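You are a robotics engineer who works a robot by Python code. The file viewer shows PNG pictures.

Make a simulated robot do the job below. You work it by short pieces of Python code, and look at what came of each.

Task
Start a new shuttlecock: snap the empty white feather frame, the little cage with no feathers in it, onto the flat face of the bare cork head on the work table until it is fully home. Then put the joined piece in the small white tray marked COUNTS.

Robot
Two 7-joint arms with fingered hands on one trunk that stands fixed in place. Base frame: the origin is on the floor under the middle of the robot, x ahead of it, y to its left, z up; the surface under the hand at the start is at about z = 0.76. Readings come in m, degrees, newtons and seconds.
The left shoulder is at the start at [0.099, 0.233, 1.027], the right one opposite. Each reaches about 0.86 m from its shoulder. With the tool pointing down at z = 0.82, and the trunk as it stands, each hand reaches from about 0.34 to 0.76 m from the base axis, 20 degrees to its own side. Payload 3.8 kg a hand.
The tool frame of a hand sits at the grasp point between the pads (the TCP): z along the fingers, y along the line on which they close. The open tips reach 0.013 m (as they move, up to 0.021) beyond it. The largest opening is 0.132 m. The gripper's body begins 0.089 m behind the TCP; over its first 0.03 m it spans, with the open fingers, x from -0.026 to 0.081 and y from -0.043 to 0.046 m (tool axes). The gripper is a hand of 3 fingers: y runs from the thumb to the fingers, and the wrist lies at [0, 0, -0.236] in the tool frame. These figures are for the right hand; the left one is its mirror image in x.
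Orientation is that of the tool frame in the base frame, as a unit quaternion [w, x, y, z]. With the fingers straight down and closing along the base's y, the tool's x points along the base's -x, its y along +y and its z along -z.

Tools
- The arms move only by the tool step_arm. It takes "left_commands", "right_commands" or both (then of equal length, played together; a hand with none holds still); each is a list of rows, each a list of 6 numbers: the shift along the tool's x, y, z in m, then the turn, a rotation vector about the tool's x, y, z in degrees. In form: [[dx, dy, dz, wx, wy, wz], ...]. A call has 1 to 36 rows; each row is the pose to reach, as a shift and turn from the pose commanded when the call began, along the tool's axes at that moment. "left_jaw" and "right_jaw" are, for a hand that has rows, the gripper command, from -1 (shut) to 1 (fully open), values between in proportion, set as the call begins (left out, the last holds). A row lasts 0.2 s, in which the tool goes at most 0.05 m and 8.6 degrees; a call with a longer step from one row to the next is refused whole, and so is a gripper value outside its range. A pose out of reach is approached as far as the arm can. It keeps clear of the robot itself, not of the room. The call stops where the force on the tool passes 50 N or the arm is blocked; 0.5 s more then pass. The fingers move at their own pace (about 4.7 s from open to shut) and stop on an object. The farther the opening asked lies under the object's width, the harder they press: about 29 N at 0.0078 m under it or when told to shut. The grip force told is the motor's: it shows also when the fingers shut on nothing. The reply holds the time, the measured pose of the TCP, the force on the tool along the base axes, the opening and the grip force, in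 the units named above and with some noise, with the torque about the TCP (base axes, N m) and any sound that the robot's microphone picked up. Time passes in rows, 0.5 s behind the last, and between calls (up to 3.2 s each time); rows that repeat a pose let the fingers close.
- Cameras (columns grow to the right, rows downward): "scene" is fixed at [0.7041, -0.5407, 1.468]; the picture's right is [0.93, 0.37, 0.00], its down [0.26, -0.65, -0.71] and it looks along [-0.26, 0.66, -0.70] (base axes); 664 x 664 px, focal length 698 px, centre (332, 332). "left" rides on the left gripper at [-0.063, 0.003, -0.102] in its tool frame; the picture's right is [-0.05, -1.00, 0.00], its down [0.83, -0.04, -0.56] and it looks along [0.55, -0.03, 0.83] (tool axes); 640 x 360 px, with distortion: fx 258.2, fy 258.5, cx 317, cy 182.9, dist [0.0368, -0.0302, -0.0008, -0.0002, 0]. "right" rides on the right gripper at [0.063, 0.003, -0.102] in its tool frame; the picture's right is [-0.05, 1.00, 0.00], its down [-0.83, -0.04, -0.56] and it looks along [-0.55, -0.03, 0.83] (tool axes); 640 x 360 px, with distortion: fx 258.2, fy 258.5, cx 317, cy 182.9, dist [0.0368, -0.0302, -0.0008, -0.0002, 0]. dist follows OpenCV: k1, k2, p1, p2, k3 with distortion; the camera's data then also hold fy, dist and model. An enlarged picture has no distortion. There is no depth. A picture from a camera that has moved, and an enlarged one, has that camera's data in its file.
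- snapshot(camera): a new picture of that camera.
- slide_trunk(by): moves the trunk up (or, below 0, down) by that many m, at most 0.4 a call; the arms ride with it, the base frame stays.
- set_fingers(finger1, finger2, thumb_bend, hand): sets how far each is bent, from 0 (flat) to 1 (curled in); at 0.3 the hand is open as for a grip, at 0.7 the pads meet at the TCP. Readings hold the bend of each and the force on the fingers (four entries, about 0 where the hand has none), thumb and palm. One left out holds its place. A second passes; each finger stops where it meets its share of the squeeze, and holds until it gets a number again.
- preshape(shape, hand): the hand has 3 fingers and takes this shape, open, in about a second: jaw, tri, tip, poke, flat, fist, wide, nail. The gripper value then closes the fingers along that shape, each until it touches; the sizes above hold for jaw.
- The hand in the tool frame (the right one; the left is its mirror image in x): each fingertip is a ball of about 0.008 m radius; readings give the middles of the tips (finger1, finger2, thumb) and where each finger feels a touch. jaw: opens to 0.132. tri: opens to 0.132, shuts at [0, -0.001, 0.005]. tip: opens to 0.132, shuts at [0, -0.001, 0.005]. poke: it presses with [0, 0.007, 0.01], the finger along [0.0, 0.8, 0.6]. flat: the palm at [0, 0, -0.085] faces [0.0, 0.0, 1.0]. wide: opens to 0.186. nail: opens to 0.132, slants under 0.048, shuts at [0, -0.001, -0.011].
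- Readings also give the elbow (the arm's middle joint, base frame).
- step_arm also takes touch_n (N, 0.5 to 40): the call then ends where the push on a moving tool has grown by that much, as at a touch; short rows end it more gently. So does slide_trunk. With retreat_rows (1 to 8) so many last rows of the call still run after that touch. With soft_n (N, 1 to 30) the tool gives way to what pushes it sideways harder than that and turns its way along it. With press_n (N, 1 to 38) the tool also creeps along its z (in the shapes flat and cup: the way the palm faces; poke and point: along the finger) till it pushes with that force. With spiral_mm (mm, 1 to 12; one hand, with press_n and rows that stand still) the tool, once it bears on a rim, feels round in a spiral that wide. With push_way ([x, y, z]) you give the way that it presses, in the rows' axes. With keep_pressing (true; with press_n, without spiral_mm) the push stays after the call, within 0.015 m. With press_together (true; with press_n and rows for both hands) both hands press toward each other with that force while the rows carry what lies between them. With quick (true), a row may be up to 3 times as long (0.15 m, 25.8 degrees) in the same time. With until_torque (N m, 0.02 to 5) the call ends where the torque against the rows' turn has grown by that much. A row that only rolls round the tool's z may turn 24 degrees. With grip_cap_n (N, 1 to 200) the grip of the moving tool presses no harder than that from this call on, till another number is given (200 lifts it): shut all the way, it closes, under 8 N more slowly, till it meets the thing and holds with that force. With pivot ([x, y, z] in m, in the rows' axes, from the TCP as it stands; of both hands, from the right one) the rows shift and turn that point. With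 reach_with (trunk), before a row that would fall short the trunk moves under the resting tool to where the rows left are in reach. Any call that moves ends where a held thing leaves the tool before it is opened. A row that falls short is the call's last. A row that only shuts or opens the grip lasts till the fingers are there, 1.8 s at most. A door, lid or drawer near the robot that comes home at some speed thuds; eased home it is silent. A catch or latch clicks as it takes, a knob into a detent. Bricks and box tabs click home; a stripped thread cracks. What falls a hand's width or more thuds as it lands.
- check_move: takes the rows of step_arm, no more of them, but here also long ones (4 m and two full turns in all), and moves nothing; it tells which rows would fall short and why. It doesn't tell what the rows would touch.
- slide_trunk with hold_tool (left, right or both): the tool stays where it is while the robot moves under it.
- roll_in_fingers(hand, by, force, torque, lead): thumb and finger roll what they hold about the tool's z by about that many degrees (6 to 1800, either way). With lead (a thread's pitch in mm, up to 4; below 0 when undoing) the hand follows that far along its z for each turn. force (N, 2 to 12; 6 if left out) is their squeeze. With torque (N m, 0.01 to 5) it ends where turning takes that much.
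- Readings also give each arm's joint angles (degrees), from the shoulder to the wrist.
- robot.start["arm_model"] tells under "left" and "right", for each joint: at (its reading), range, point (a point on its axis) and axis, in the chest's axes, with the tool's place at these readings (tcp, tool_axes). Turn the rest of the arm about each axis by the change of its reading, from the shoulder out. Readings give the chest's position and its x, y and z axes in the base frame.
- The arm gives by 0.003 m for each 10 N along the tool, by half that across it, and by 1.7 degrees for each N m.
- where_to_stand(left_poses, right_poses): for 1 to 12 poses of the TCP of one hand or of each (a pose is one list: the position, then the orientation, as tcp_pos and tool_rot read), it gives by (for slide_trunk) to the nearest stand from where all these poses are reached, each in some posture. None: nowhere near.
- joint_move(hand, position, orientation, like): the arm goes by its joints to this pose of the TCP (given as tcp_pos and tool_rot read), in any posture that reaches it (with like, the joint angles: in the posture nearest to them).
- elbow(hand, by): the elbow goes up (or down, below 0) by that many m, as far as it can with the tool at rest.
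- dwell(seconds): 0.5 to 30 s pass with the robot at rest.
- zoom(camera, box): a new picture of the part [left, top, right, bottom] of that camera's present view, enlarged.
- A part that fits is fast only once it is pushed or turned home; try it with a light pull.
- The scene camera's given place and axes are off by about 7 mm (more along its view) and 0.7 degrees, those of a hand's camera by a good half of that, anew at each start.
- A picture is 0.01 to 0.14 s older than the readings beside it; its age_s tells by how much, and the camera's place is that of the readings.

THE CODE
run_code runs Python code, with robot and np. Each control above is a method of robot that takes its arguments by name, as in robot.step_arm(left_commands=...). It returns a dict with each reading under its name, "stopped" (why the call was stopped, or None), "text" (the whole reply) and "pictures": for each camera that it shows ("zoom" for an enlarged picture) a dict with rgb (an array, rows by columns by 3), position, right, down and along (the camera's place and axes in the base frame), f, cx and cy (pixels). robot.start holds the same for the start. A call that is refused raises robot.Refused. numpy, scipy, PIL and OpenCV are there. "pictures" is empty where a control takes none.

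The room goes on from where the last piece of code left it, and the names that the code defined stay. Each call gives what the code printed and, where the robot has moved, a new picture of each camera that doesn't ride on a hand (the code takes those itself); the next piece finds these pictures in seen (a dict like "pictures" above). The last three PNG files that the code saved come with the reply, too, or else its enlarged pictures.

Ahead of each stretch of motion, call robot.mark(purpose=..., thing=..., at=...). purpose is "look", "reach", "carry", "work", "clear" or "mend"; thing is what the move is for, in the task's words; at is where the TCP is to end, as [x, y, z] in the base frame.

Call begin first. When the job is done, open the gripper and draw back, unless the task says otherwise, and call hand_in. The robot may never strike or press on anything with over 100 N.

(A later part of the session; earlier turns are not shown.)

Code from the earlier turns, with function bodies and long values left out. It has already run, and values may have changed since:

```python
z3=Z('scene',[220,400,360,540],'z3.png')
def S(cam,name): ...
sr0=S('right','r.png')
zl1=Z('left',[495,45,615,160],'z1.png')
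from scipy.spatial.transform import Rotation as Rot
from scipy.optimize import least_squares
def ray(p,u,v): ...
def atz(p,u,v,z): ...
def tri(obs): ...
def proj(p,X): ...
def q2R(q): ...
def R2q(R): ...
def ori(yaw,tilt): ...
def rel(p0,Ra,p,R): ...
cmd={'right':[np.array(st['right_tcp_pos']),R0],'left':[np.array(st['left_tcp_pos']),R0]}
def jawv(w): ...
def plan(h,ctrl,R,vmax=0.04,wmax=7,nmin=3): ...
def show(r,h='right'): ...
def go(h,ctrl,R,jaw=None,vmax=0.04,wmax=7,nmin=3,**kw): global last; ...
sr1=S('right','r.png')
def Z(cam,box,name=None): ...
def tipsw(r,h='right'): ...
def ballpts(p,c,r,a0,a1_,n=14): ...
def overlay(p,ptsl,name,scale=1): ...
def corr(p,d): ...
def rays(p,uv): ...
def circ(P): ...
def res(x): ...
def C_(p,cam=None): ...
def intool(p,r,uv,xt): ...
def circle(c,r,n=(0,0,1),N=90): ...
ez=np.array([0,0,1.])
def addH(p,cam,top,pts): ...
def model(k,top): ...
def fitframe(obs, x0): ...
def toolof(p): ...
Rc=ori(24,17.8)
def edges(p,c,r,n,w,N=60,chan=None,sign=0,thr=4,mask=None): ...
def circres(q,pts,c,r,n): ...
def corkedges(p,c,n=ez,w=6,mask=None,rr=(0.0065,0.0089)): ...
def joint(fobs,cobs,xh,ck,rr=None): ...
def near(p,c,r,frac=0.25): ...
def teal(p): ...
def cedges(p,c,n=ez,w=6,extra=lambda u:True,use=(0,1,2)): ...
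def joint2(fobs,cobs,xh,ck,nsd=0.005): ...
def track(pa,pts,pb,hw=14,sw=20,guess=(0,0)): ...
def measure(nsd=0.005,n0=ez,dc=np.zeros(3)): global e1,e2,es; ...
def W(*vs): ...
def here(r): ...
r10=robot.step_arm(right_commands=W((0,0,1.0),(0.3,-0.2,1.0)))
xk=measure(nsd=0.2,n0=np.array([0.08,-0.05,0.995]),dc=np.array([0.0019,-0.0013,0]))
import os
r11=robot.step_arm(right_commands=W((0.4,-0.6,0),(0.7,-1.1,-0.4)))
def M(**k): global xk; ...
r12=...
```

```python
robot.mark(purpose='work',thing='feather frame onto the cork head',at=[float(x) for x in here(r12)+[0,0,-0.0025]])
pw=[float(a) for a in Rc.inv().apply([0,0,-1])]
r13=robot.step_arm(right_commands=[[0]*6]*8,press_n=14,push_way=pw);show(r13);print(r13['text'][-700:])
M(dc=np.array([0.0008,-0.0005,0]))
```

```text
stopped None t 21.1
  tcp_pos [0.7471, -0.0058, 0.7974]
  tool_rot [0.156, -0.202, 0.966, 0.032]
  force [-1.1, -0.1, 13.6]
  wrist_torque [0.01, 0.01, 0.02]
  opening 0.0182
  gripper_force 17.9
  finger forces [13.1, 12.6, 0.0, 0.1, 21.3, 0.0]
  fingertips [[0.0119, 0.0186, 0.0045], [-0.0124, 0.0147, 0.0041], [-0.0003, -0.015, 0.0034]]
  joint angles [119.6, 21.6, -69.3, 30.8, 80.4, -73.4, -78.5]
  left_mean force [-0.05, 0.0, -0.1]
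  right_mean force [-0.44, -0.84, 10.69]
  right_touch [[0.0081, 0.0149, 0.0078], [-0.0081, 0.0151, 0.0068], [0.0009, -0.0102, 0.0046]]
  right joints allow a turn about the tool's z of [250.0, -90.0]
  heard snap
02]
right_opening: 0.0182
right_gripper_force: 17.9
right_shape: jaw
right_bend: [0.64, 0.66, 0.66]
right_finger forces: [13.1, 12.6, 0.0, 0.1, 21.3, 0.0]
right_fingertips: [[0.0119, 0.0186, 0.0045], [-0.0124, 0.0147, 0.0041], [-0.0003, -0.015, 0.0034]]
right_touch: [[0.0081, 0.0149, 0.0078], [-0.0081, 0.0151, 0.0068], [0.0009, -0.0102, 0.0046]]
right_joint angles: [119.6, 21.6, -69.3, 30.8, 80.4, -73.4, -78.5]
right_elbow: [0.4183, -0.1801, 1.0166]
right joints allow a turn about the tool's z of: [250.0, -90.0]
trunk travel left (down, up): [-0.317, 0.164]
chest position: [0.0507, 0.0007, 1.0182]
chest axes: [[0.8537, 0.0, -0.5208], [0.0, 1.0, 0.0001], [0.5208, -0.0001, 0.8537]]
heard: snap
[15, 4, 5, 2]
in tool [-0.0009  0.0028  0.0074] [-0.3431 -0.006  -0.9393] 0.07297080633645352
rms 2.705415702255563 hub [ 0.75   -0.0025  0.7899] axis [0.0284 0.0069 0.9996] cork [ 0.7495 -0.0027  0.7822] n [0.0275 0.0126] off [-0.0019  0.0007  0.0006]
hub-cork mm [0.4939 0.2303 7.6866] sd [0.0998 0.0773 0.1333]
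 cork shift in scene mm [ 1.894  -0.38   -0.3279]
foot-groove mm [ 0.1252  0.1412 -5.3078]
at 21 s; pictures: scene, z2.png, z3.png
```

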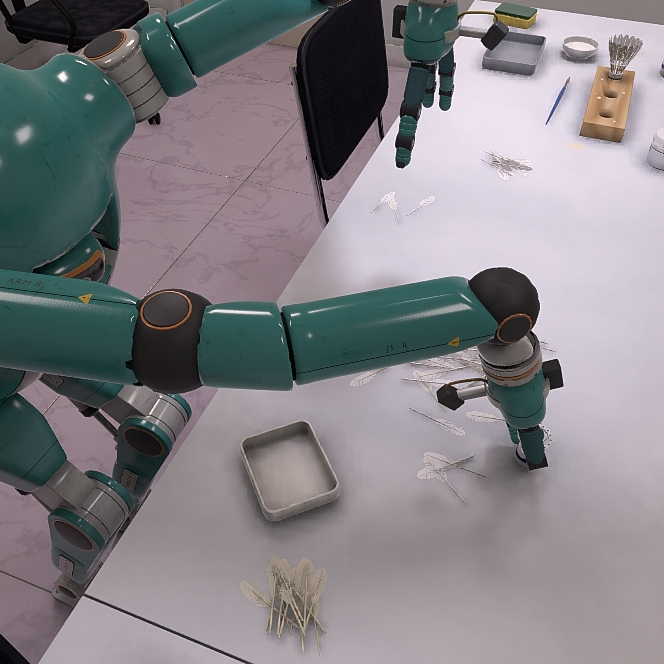

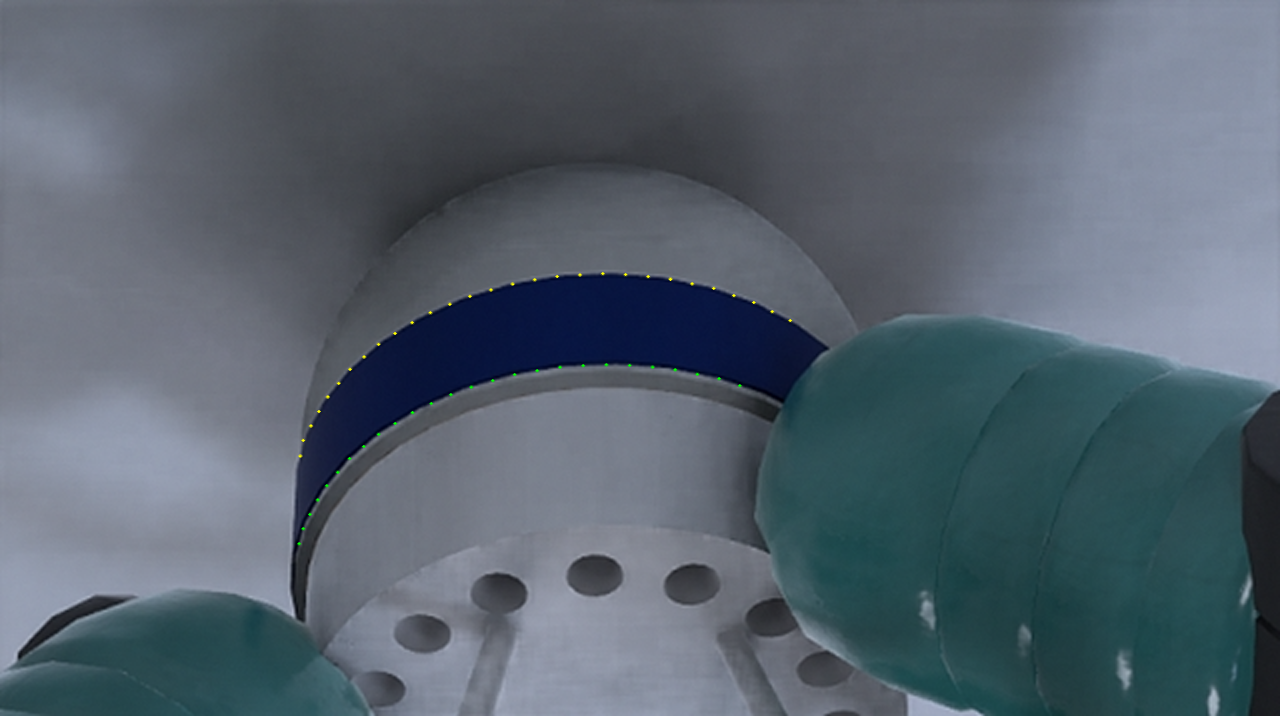

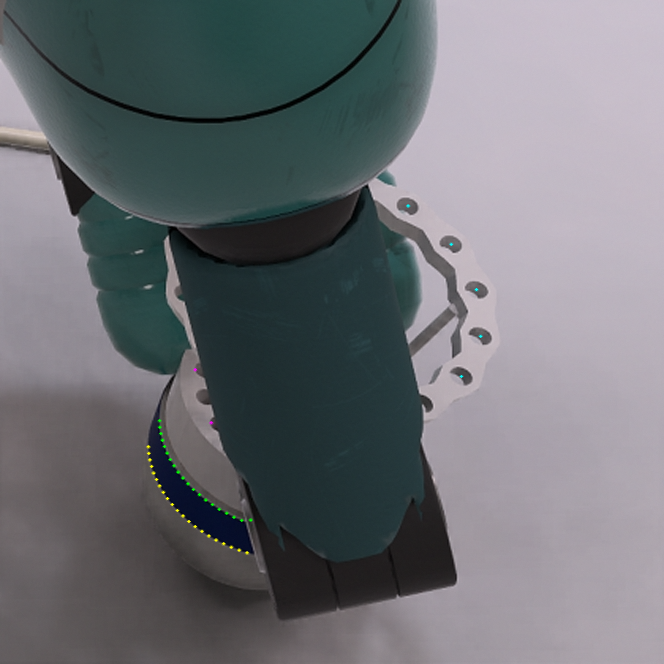

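```python
z3['cam']='scene';zl1['cam']='left';sr0['cam']='right';sr1['cam']='right'
def rrect(c,yaw,a,b,r,z,N=14):
    P=[]
    for sx,sy,a0 in ((1,1,0),(-1,1,90),(-1,-1,180),(1,-1,270)):
        for t in np.radians(np.linspace(a0,a0+90,6)): P.append((sx*(a-r)+r*np.cos(t),sy*(b-r)+r*np.sin(t)))
    P=np.array(P+[P[0]]);s=np.r_[0,np.cumsum(np.linalg.norm(np.diff(P,axis=0),axis=1))];u=np.linspace(0,s[-1],150)
    P=np.c_[np.interp(u,s,P[:,0]),np.interp(u,s,P[:,1]),np.zeros(150)]
    return Rot.from_euler('z',yaw).apply(P)+[c[0],c[1],z]
def sdr(P,y):
    L=Rot.from_euler('z',-y[2]).apply(P-[y[0],y[1],0])[:,:2];q=np.abs(L)-[y[3]-y[5],y[4]-y[5]]
    return np.linalg.norm(np.maximum(q,0),axis=1)+np.minimum(q.max(1),0)-y[5]
inner={'s':(z3,[(135,181),(250,143),(375,103),(405,103),(425,122),(490,255),(553,388),(553,405),(530,428),(400,474),(265,522),(235,521),(213,503),(160,365),(106,222),(110,197)]),
'l':(zl1,[(188,199),(300,126),(405,60),(425,57),(433,66),(447,130),(459,182),(450,202),(350,258),(240,320),(225,318),(200,265),(180,215)])}
def ft(y): return np.concatenate([sdr(np.array([atz(C_(p),u,v,y[6]) for u,v in pts]),y) for p,pts in inner.values()])/0.001
s=least_squares(ft,[0.49,-0.125,-0.8,0.05,0.04,0.01,0.785],x_scale=0.001);TY=s.x;print(TY,np.degrees(TY[2]),np.sqrt(np.mean(s.fun**2)))
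for p,nm,sc in ((z3,'z1.png',1),(sr1,'z2.png',2)):
    overlay(p,[proj(C_(p),rrect(TY[:2],TY[2],TY[3],TY[4],TY[5],TY[6])),proj(C_(p),rrect(TY[:2],TY[2],TY[3]+.003,TY[4]+.003,TY[5]+.003,0.76))[::2]],nm,sc)
```

```text
[ 0.491  -0.121  -0.8125  0.0522  0.0422  0.0099  0.784 ] -46.55120793195696 0.35954697652644213
at 21 s; pictures: z1.png, z2.png
```

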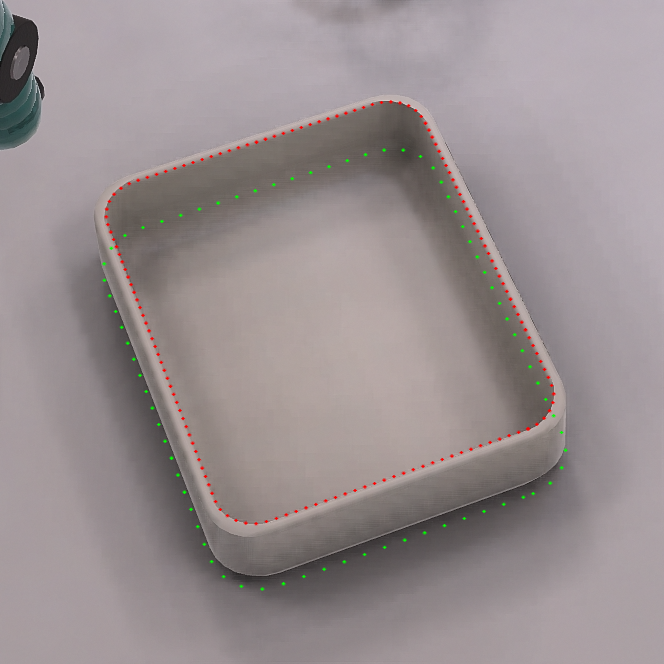

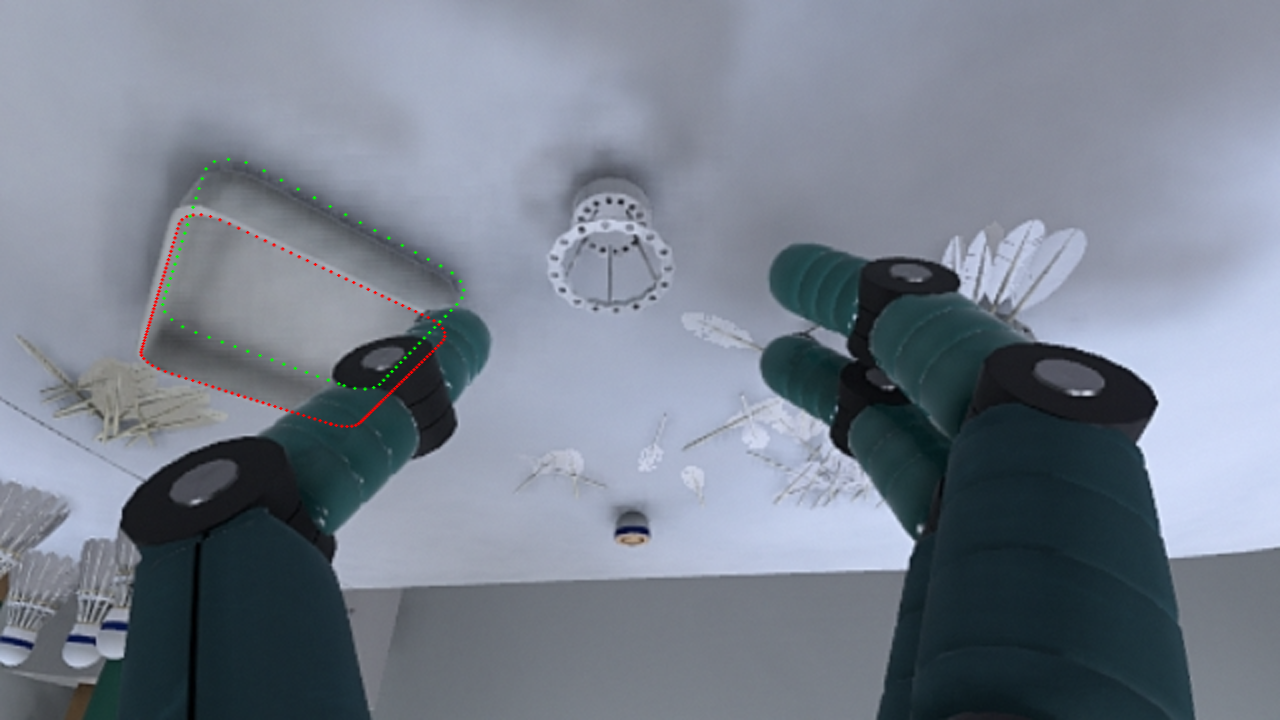

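```python
ax_t=np.array([-0.335,-0.008,-0.942]);hub_t2=np.array([-0.0009,0.0029,0.0075]);sph_t=hub_t2-0.017*ax_t
def links(w):
    d=(w-0.063)/2;P=[]
    for x in (0.012,-0.012):
        J=np.array([[x,0.039+d,0.005],[x*1.05,0.0505+0.8*d,-0.014],[x*1.25,0.054+0.45*d,-0.047],[x*1.4,0.032,-0.09]])
        for i,r in enumerate(((0.008,0.012),(0.012,0.014),(0.014,0.014))):
            for t in np.linspace(0,1,6):P.append((J[i]*(1-t)+J[i+1]*t,r[0]*(1-t)+r[1]*t))
    J=np.array([[0,-0.041-d,0.004],[0,-0.0455-0.7*d,-0.016],[0,-0.058-0.45*d,-0.047],[0,-0.032,-0.09]])
    for i,r in enumerate(((0.009,0.013),(0.013,0.015),(0.015,0.015))):
        for t in np.linspace(0,1,6):P.append((J[i]*(1-t)+J[i+1]*t,r[0]*(1-t)+r[1]*t))
    return np.array([p for p,_ in P]),np.array([r for _,r in P])
Rt=Rot.from_euler('z',TY[2])
def place(lean,u,v):
    R=ori(np.degrees(TY[2]),-lean);sp=Rt.apply([u,v,0])+[TY[0],TY[1],0.7625+0.0139];return sp-R.apply(sph_t),R
for lean in (20,30,35,40,45):
    p,R=place(lean,-0.022,0.0)
    P,r=links(0.046);Pw=p+R.apply(P);d=np.hypot(sdr(Pw,TY)-0.0012,np.maximum(Pw[:,2]-0.784,0))-r-0.0013
    ring=p+R.apply(circle(hub_t2+0.0215*ax_t,0.02,ax_t))
    c=robot.check_move(right_commands=[rel(here(r13),Rc,here(r13)+[0,0,0.05],Rc),rel(here(r13),Rc,p+[0,0,0.06],R),rel(here(r13),Rc,p,R)])
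    print(lean,p,'rim clr',d.min().round(4),'floor clr',(Pw[:,2]-r).min()-0.7625,'ring low',ring[:,2].min()-0.7625,c['text'].split('\n')[0])
```

```text
20 [ 0.4823 -0.1163  0.7969] rim clr 0.0018 floor clr 0.017553240874075726 ring low 0.030826408624895163 every row is in reach
30 [ 0.4846 -0.1187  0.7944] rim clr 0.0002 floor clr 0.013536094325665049 ring low 0.023633893952020202 every row is in reach
35 [ 0.4856 -0.1198  0.7929] rim clr -0.001 floor clr 0.011432564699450642 ring low 0.019912636792771887 every row is in reach
40 [ 0.4866 -0.1208  0.7913] rim clr -0.0035 floor clr 0.009286928915219317 ring low 0.016145619837001135 every row is in reach
45 [ 0.4874 -0.1217  0.7896] rim clr -0.0061 floor clr 0.007115516556859713 ring low 0.012361512358328608 every row is in reach
at 21 s; pictures: scene
```

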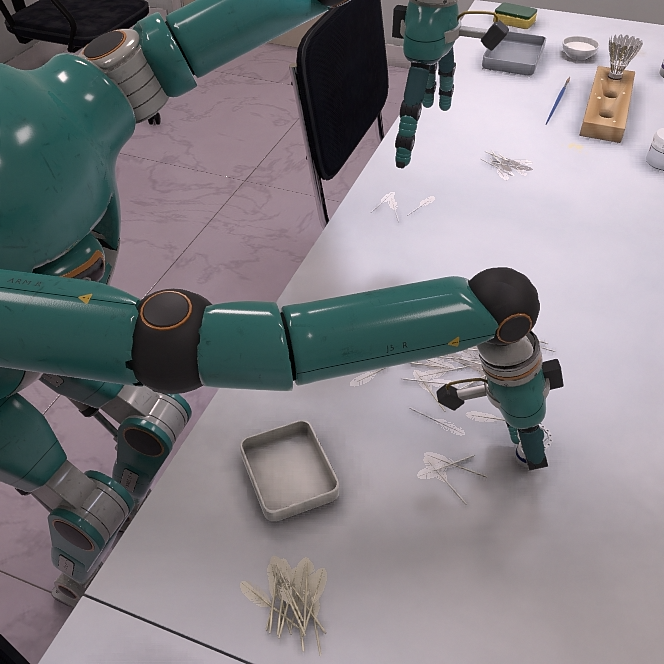

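```python
best=[]
for v in np.arange(0,-0.009,-0.001):
    p,R=place(30,-0.022,v);P,r=links(0.046);Pw=p+R.apply(P);best.append(((np.hypot(sdr(Pw,TY)-0.0012,np.maximum(Pw[:,2]-0.784,0))-r-0.0013).min(),v))
print(max(best));pp,Rp=place(30,-0.022,max(best)[1])
cmd['right']=[np.array([0.7475,-0.0068,0.7975]),Rc]
above=pp+[0,0,0.02]
robot.mark(purpose='carry',thing='joined piece to the tray marked COUNTS',at=[float(x) for x in above])
r14=go('right',[cmd['right'][0]+[-0.015,0,0.08],above+[0.02,0,0.09],above],Rp,vmax=0.035,wmax=8)
f1=Z('right',[150,60,490,260]);overlay(f1,[],'z1.png',2)
f2=Z('scene',[220,380,380,540],'z2.png')
```

```text
(np.float64(0.00019821504427317265), np.float64(0.0))
stopped None t 24.8
  tcp_pos [0.4843, -0.1184, 0.8038]
  tool_rot [-0.238, 0.382, 0.887, 0.103]
  force [0.2, 0.2, -0.2]
  wrist_torque [-0.03, -0.01, 0.04]
  opening 0.018
  gripper_force 17.3
  finger forces [11.5, 10.1, 0.0, 0.1, 17.8, 0.0]
  fingertips [[0.0119, 0.0186, 0.0045], [-0.0117, 0.0158, 0.0046], [-0.0003, -0.015, 0.0034]]
  joint angles [97.2, 61.7, -55.7, 93.5, 113.1, -90.9, 11.0]
  right_touch [[0.008, 0.0148, 0.0064], [-0.0081, 0.0148, 0.0059], [0.0003, -0.0112, 0.002]]
  right joints allow a turn about the tool's z of [170.0, -180.0]
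at 25 s; pictures: scene, z1.png, z2.png
```

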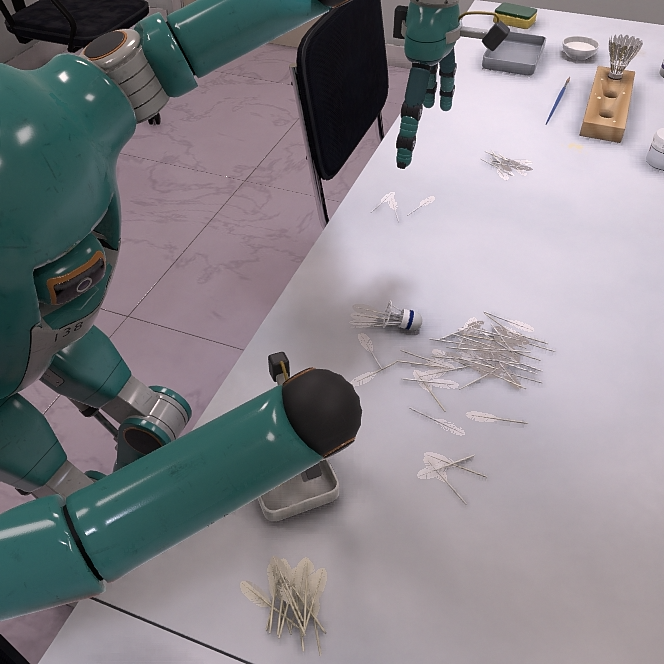

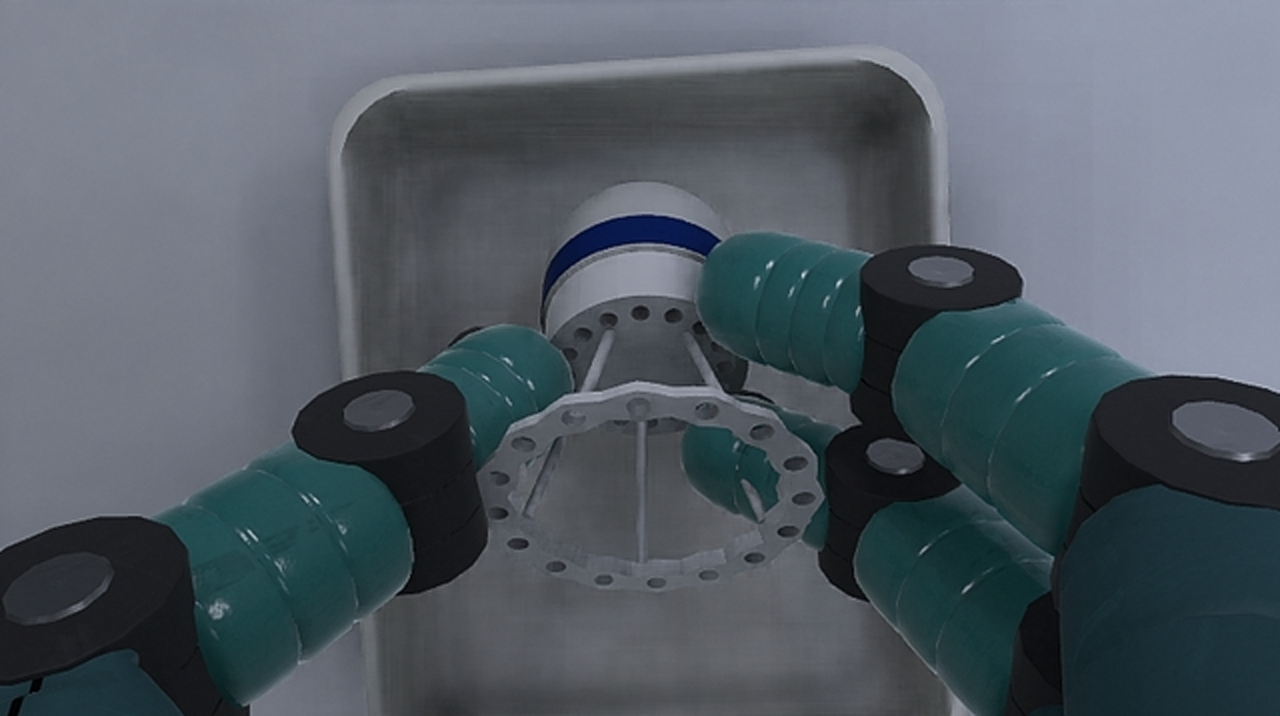

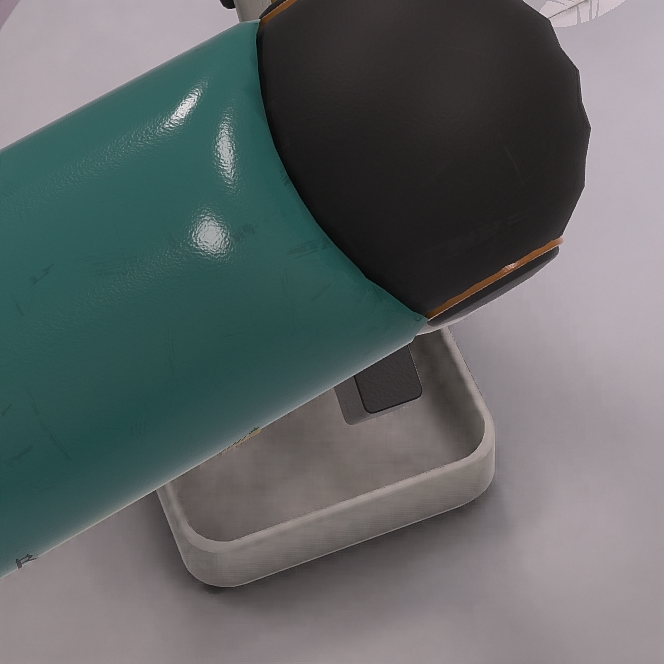

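```python
best=[]
for v in np.arange(-0.003,0.006,0.001):
    p,R=place(30,-0.022,v);P,r=links(0.043);Pw=p+R.apply(P);best.append((round(float((np.hypot(sdr(Pw,TY)-0.0012,np.maximum(Pw[:,2]-0.784,0))-r-0.0013).min()),4),float(v)))
print(best);pp,_=place(30,-0.022,max(best)[1])
d=pp-here(r14)
rows=[[float(a) for a in Rp.inv().apply([d[0]*min(1,k/2),d[1]*min(1,k/2),z])]+[0,0,0] for k,z in enumerate((-0.003,-0.006,-0.0075,-0.0087,-0.0097,-0.0107),1)]
robot.mark(purpose='carry',thing='joined piece into the tray marked COUNTS',at=[float(x) for x in pp])
r15=robot.step_arm(right_commands=rows,touch_n=2);show(r15)
f1=Z('right',[150,60,490,260]);overlay(f1,[proj(C_(f1),rrect(TY[:2],TY[2],TY[3],TY[4],TY[5],TY[6]))],'z1.png',2)
f3=Z('left',[495,45,615,160],'z2.png')
```

```text
[(-0.0009, -0.003), (-0.0002, -0.002), (0.0006, -0.001), (0.0014, 0.0), (0.0011, 0.001), (0.0005, 0.002), (-0.0001, 0.003), (-0.0006, 0.004), (-0.0013, 0.005)]
stopped stopped in row 6 (right hand): the force on the tool changed by as much as was asked; the commanded pose now lies on the row's line, as far along as the tool got t 26.6
  tcp_pos [0.4833, -0.1189, 0.7953]
  tool_rot [-0.238, 0.383, 0.887, 0.103]
  force [0.6, -0.6, 0.8]
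  wrist_torque [-0.04, 0.01, -0.01]
  opening 0.0179
  gripper_force 17.4
  finger forces [11.3, 10.3, 0.1, 0.1, 18.6, 0.1]
  fingertips [[0.0119, 0.0186, 0.0045], [-0.0121, 0.0146, 0.0039], [-0.0003, -0.015, 0.0034]]
  joint angles [96.3, 61.4, -55.9, 93.5, 112.3, -90.3, 10.4]
  right_touch [[0.0085, 0.0148, 0.0066], [-0.0074, 0.0145, 0.005], [-0.0003, -0.0113, 0.0021]]
  right joints allow a turn about the tool's z of [170.0, -180.0]
  stopped in row 6 (right hand) the force on the tool changed by as much as was asked; the commanded pose now lies on the row's line, as far along as the tool got
at 27 s; pictures: scene, z1.png, z2.png
```

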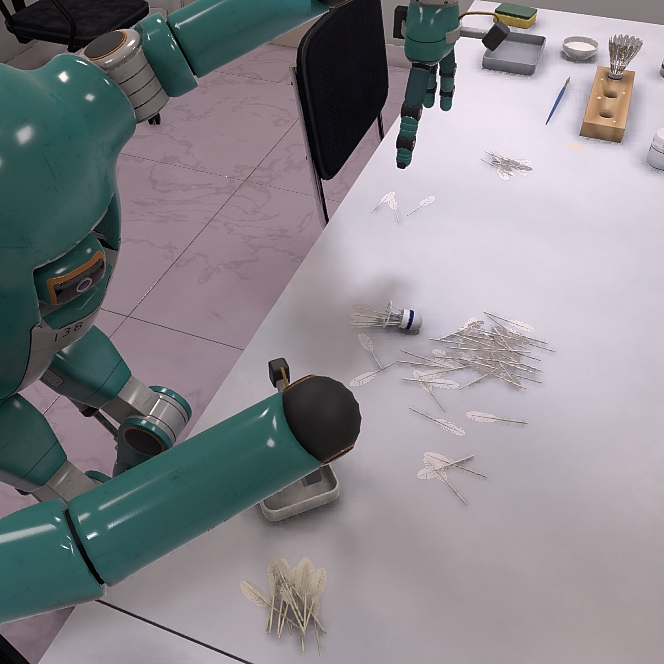

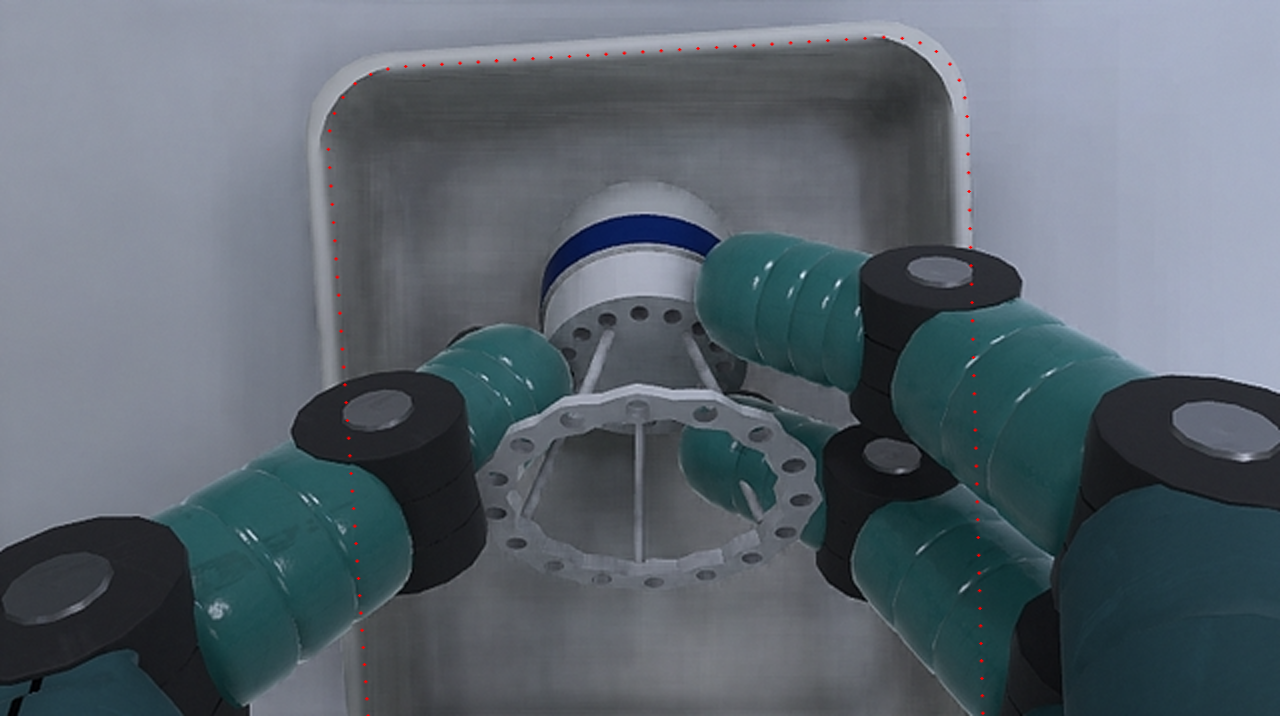

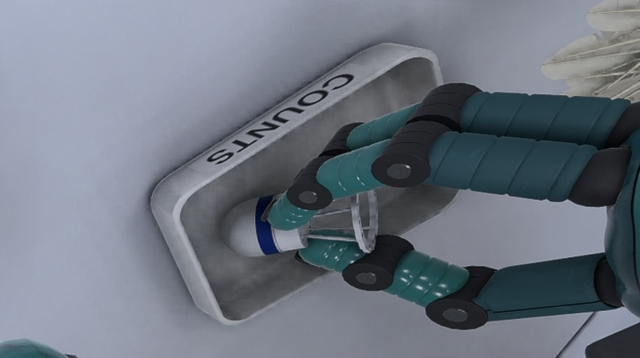

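```python
robot.mark(purpose='clear',thing='joined piece',at=[float(x) for x in here(r15)+[0,0,0.002]])
r16=robot.step_arm(right_commands=[[float(a) for a in Rp.inv().apply([0,0,z])]+[0,0,0] for z in (0,0,0,0.001,0.002)],right_jaw=jawv(0.045));show(r16)
f1=Z('right',[150,60,490,260]);overlay(f1,[],'z1.png',2)
f3=Z('left',[495,45,615,160],'z2.png')
```

```text
stopped None t 28.8
  tcp_pos [0.4831, -0.1183, 0.7967]
  tool_rot [-0.238, 0.383, 0.887, 0.103]
  force [0.1, 0.3, 0.0]
  wrist_torque [-0.03, 0.0, -0.01]
  opening 0.0461
  gripper_force 0.0
  finger forces [0.1, 0.1, 0.0, 0.1, 0.0, 0.1]
  fingertips [[0.0109, 0.0307, 0.0052], [-0.0121, 0.0303, 0.0043], [-0.0003, -0.0323, 0.0039]]
  joint angles [96.4, 61.5, -55.8, 93.5, 112.4, -90.4, 10.5]
  right joints allow a turn about the tool's z of [170.0, -180.0]
at 29 s; pictures: scene, z1.png, z2.png
```

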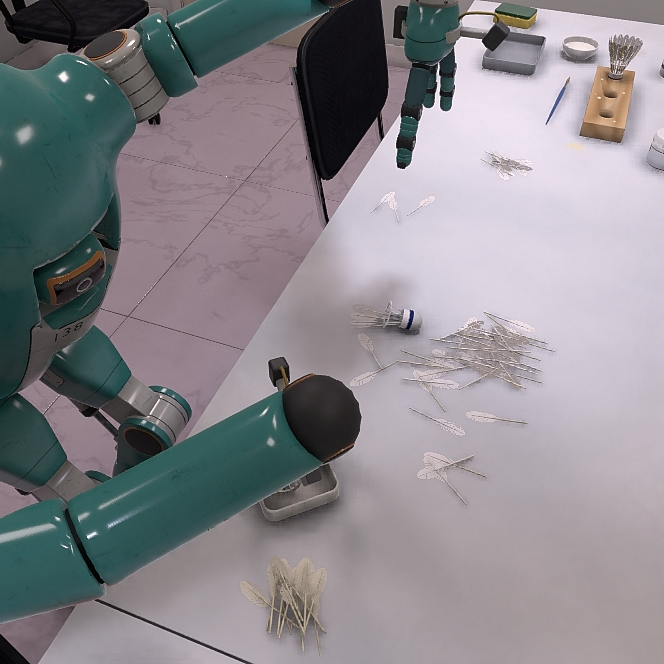

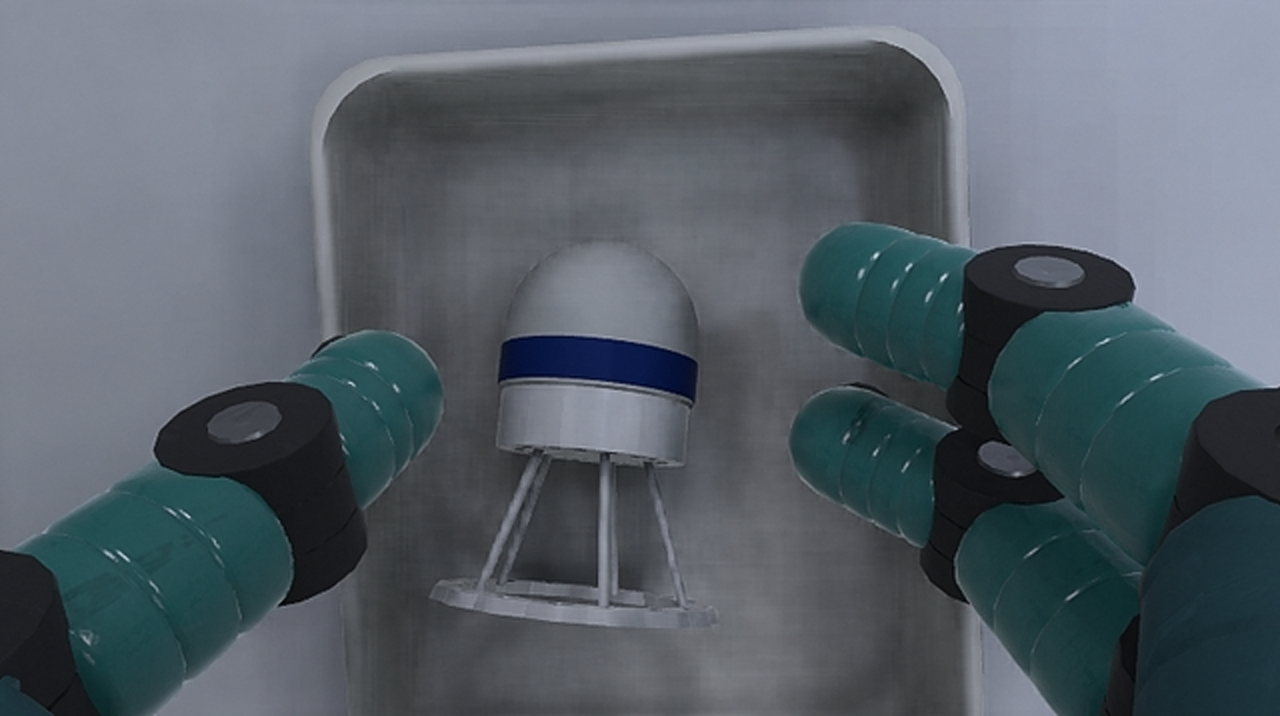

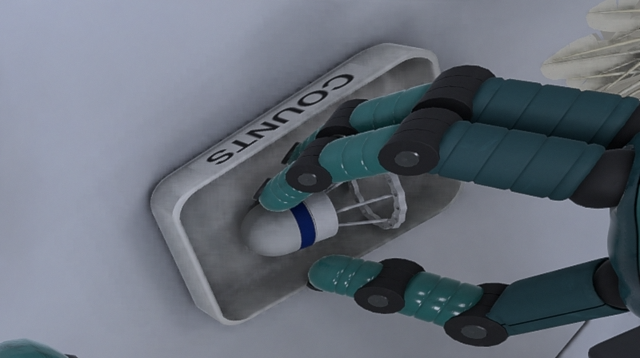

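```python
f0=Z('right',[255,130,365,192],'z1.png')
cmd['right']=[here(r16),Rp]
end=np.array([0.47,-0.27,0.93])
robot.mark(purpose='clear',thing='joined piece',at=[float(x) for x in end])
r17=go('right',[here(r16)+[0,0,0.08],here(r16)+[0,0,0.14],end],ori(-30,-5),vmax=0.04)
f2=Z('scene',[220,400,360,540],'z2.png');f3=Z('left',[495,45,615,160],'z3.png')
```

```text
stopped None t 31.1
  tcp_pos [0.4714, -0.2717, 0.9303]
  tool_rot [-0.039, 0.26, 0.965, 0.011]
  force [-0.3, -0.7, 0.0]
  wrist_torque [-0.03, -0.02, 0.02]
  opening 0.0461
  gripper_force 0.1
  finger forces [0.0, 0.0, 0.0, 0.0, 0.0, 0.0]
  fingertips [[0.0109, 0.0307, 0.0052], [-0.0121, 0.0303, 0.0043], [-0.0003, -0.0323, 0.0039]]
  joint angles [110.4, 84.0, -53.4, 107.0, 109.3, -106.4, -6.0]
  right joints allow a turn about the tool's z of [180.0, -160.0]
at 31 s; pictures: scene, z1.png, z2.png, z3.png
```

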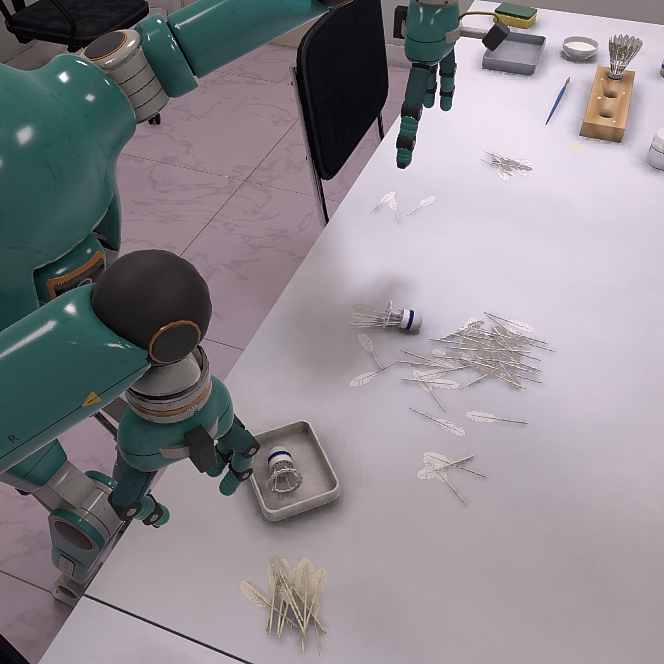

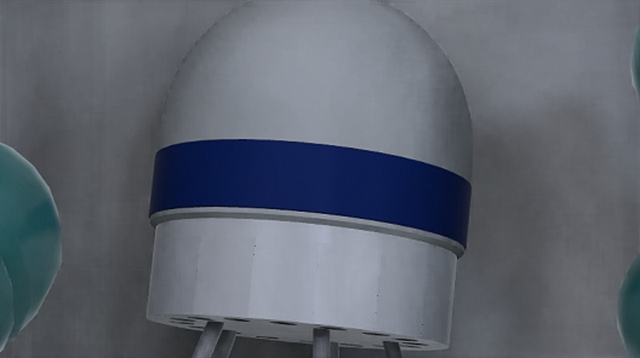

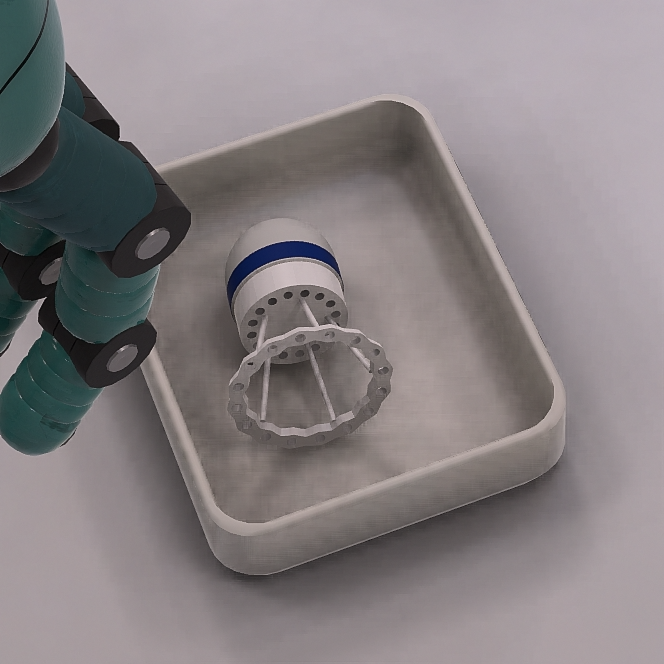

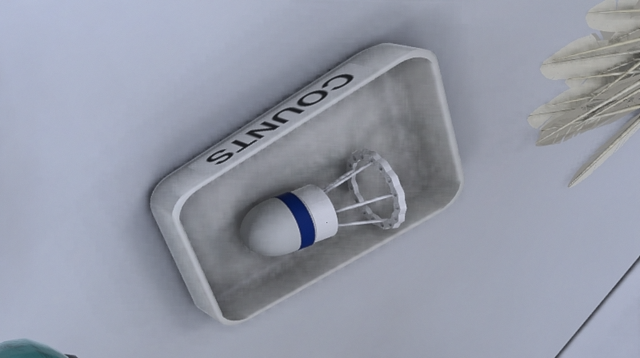

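Request:
hand_in()

```text
Handed in.
```

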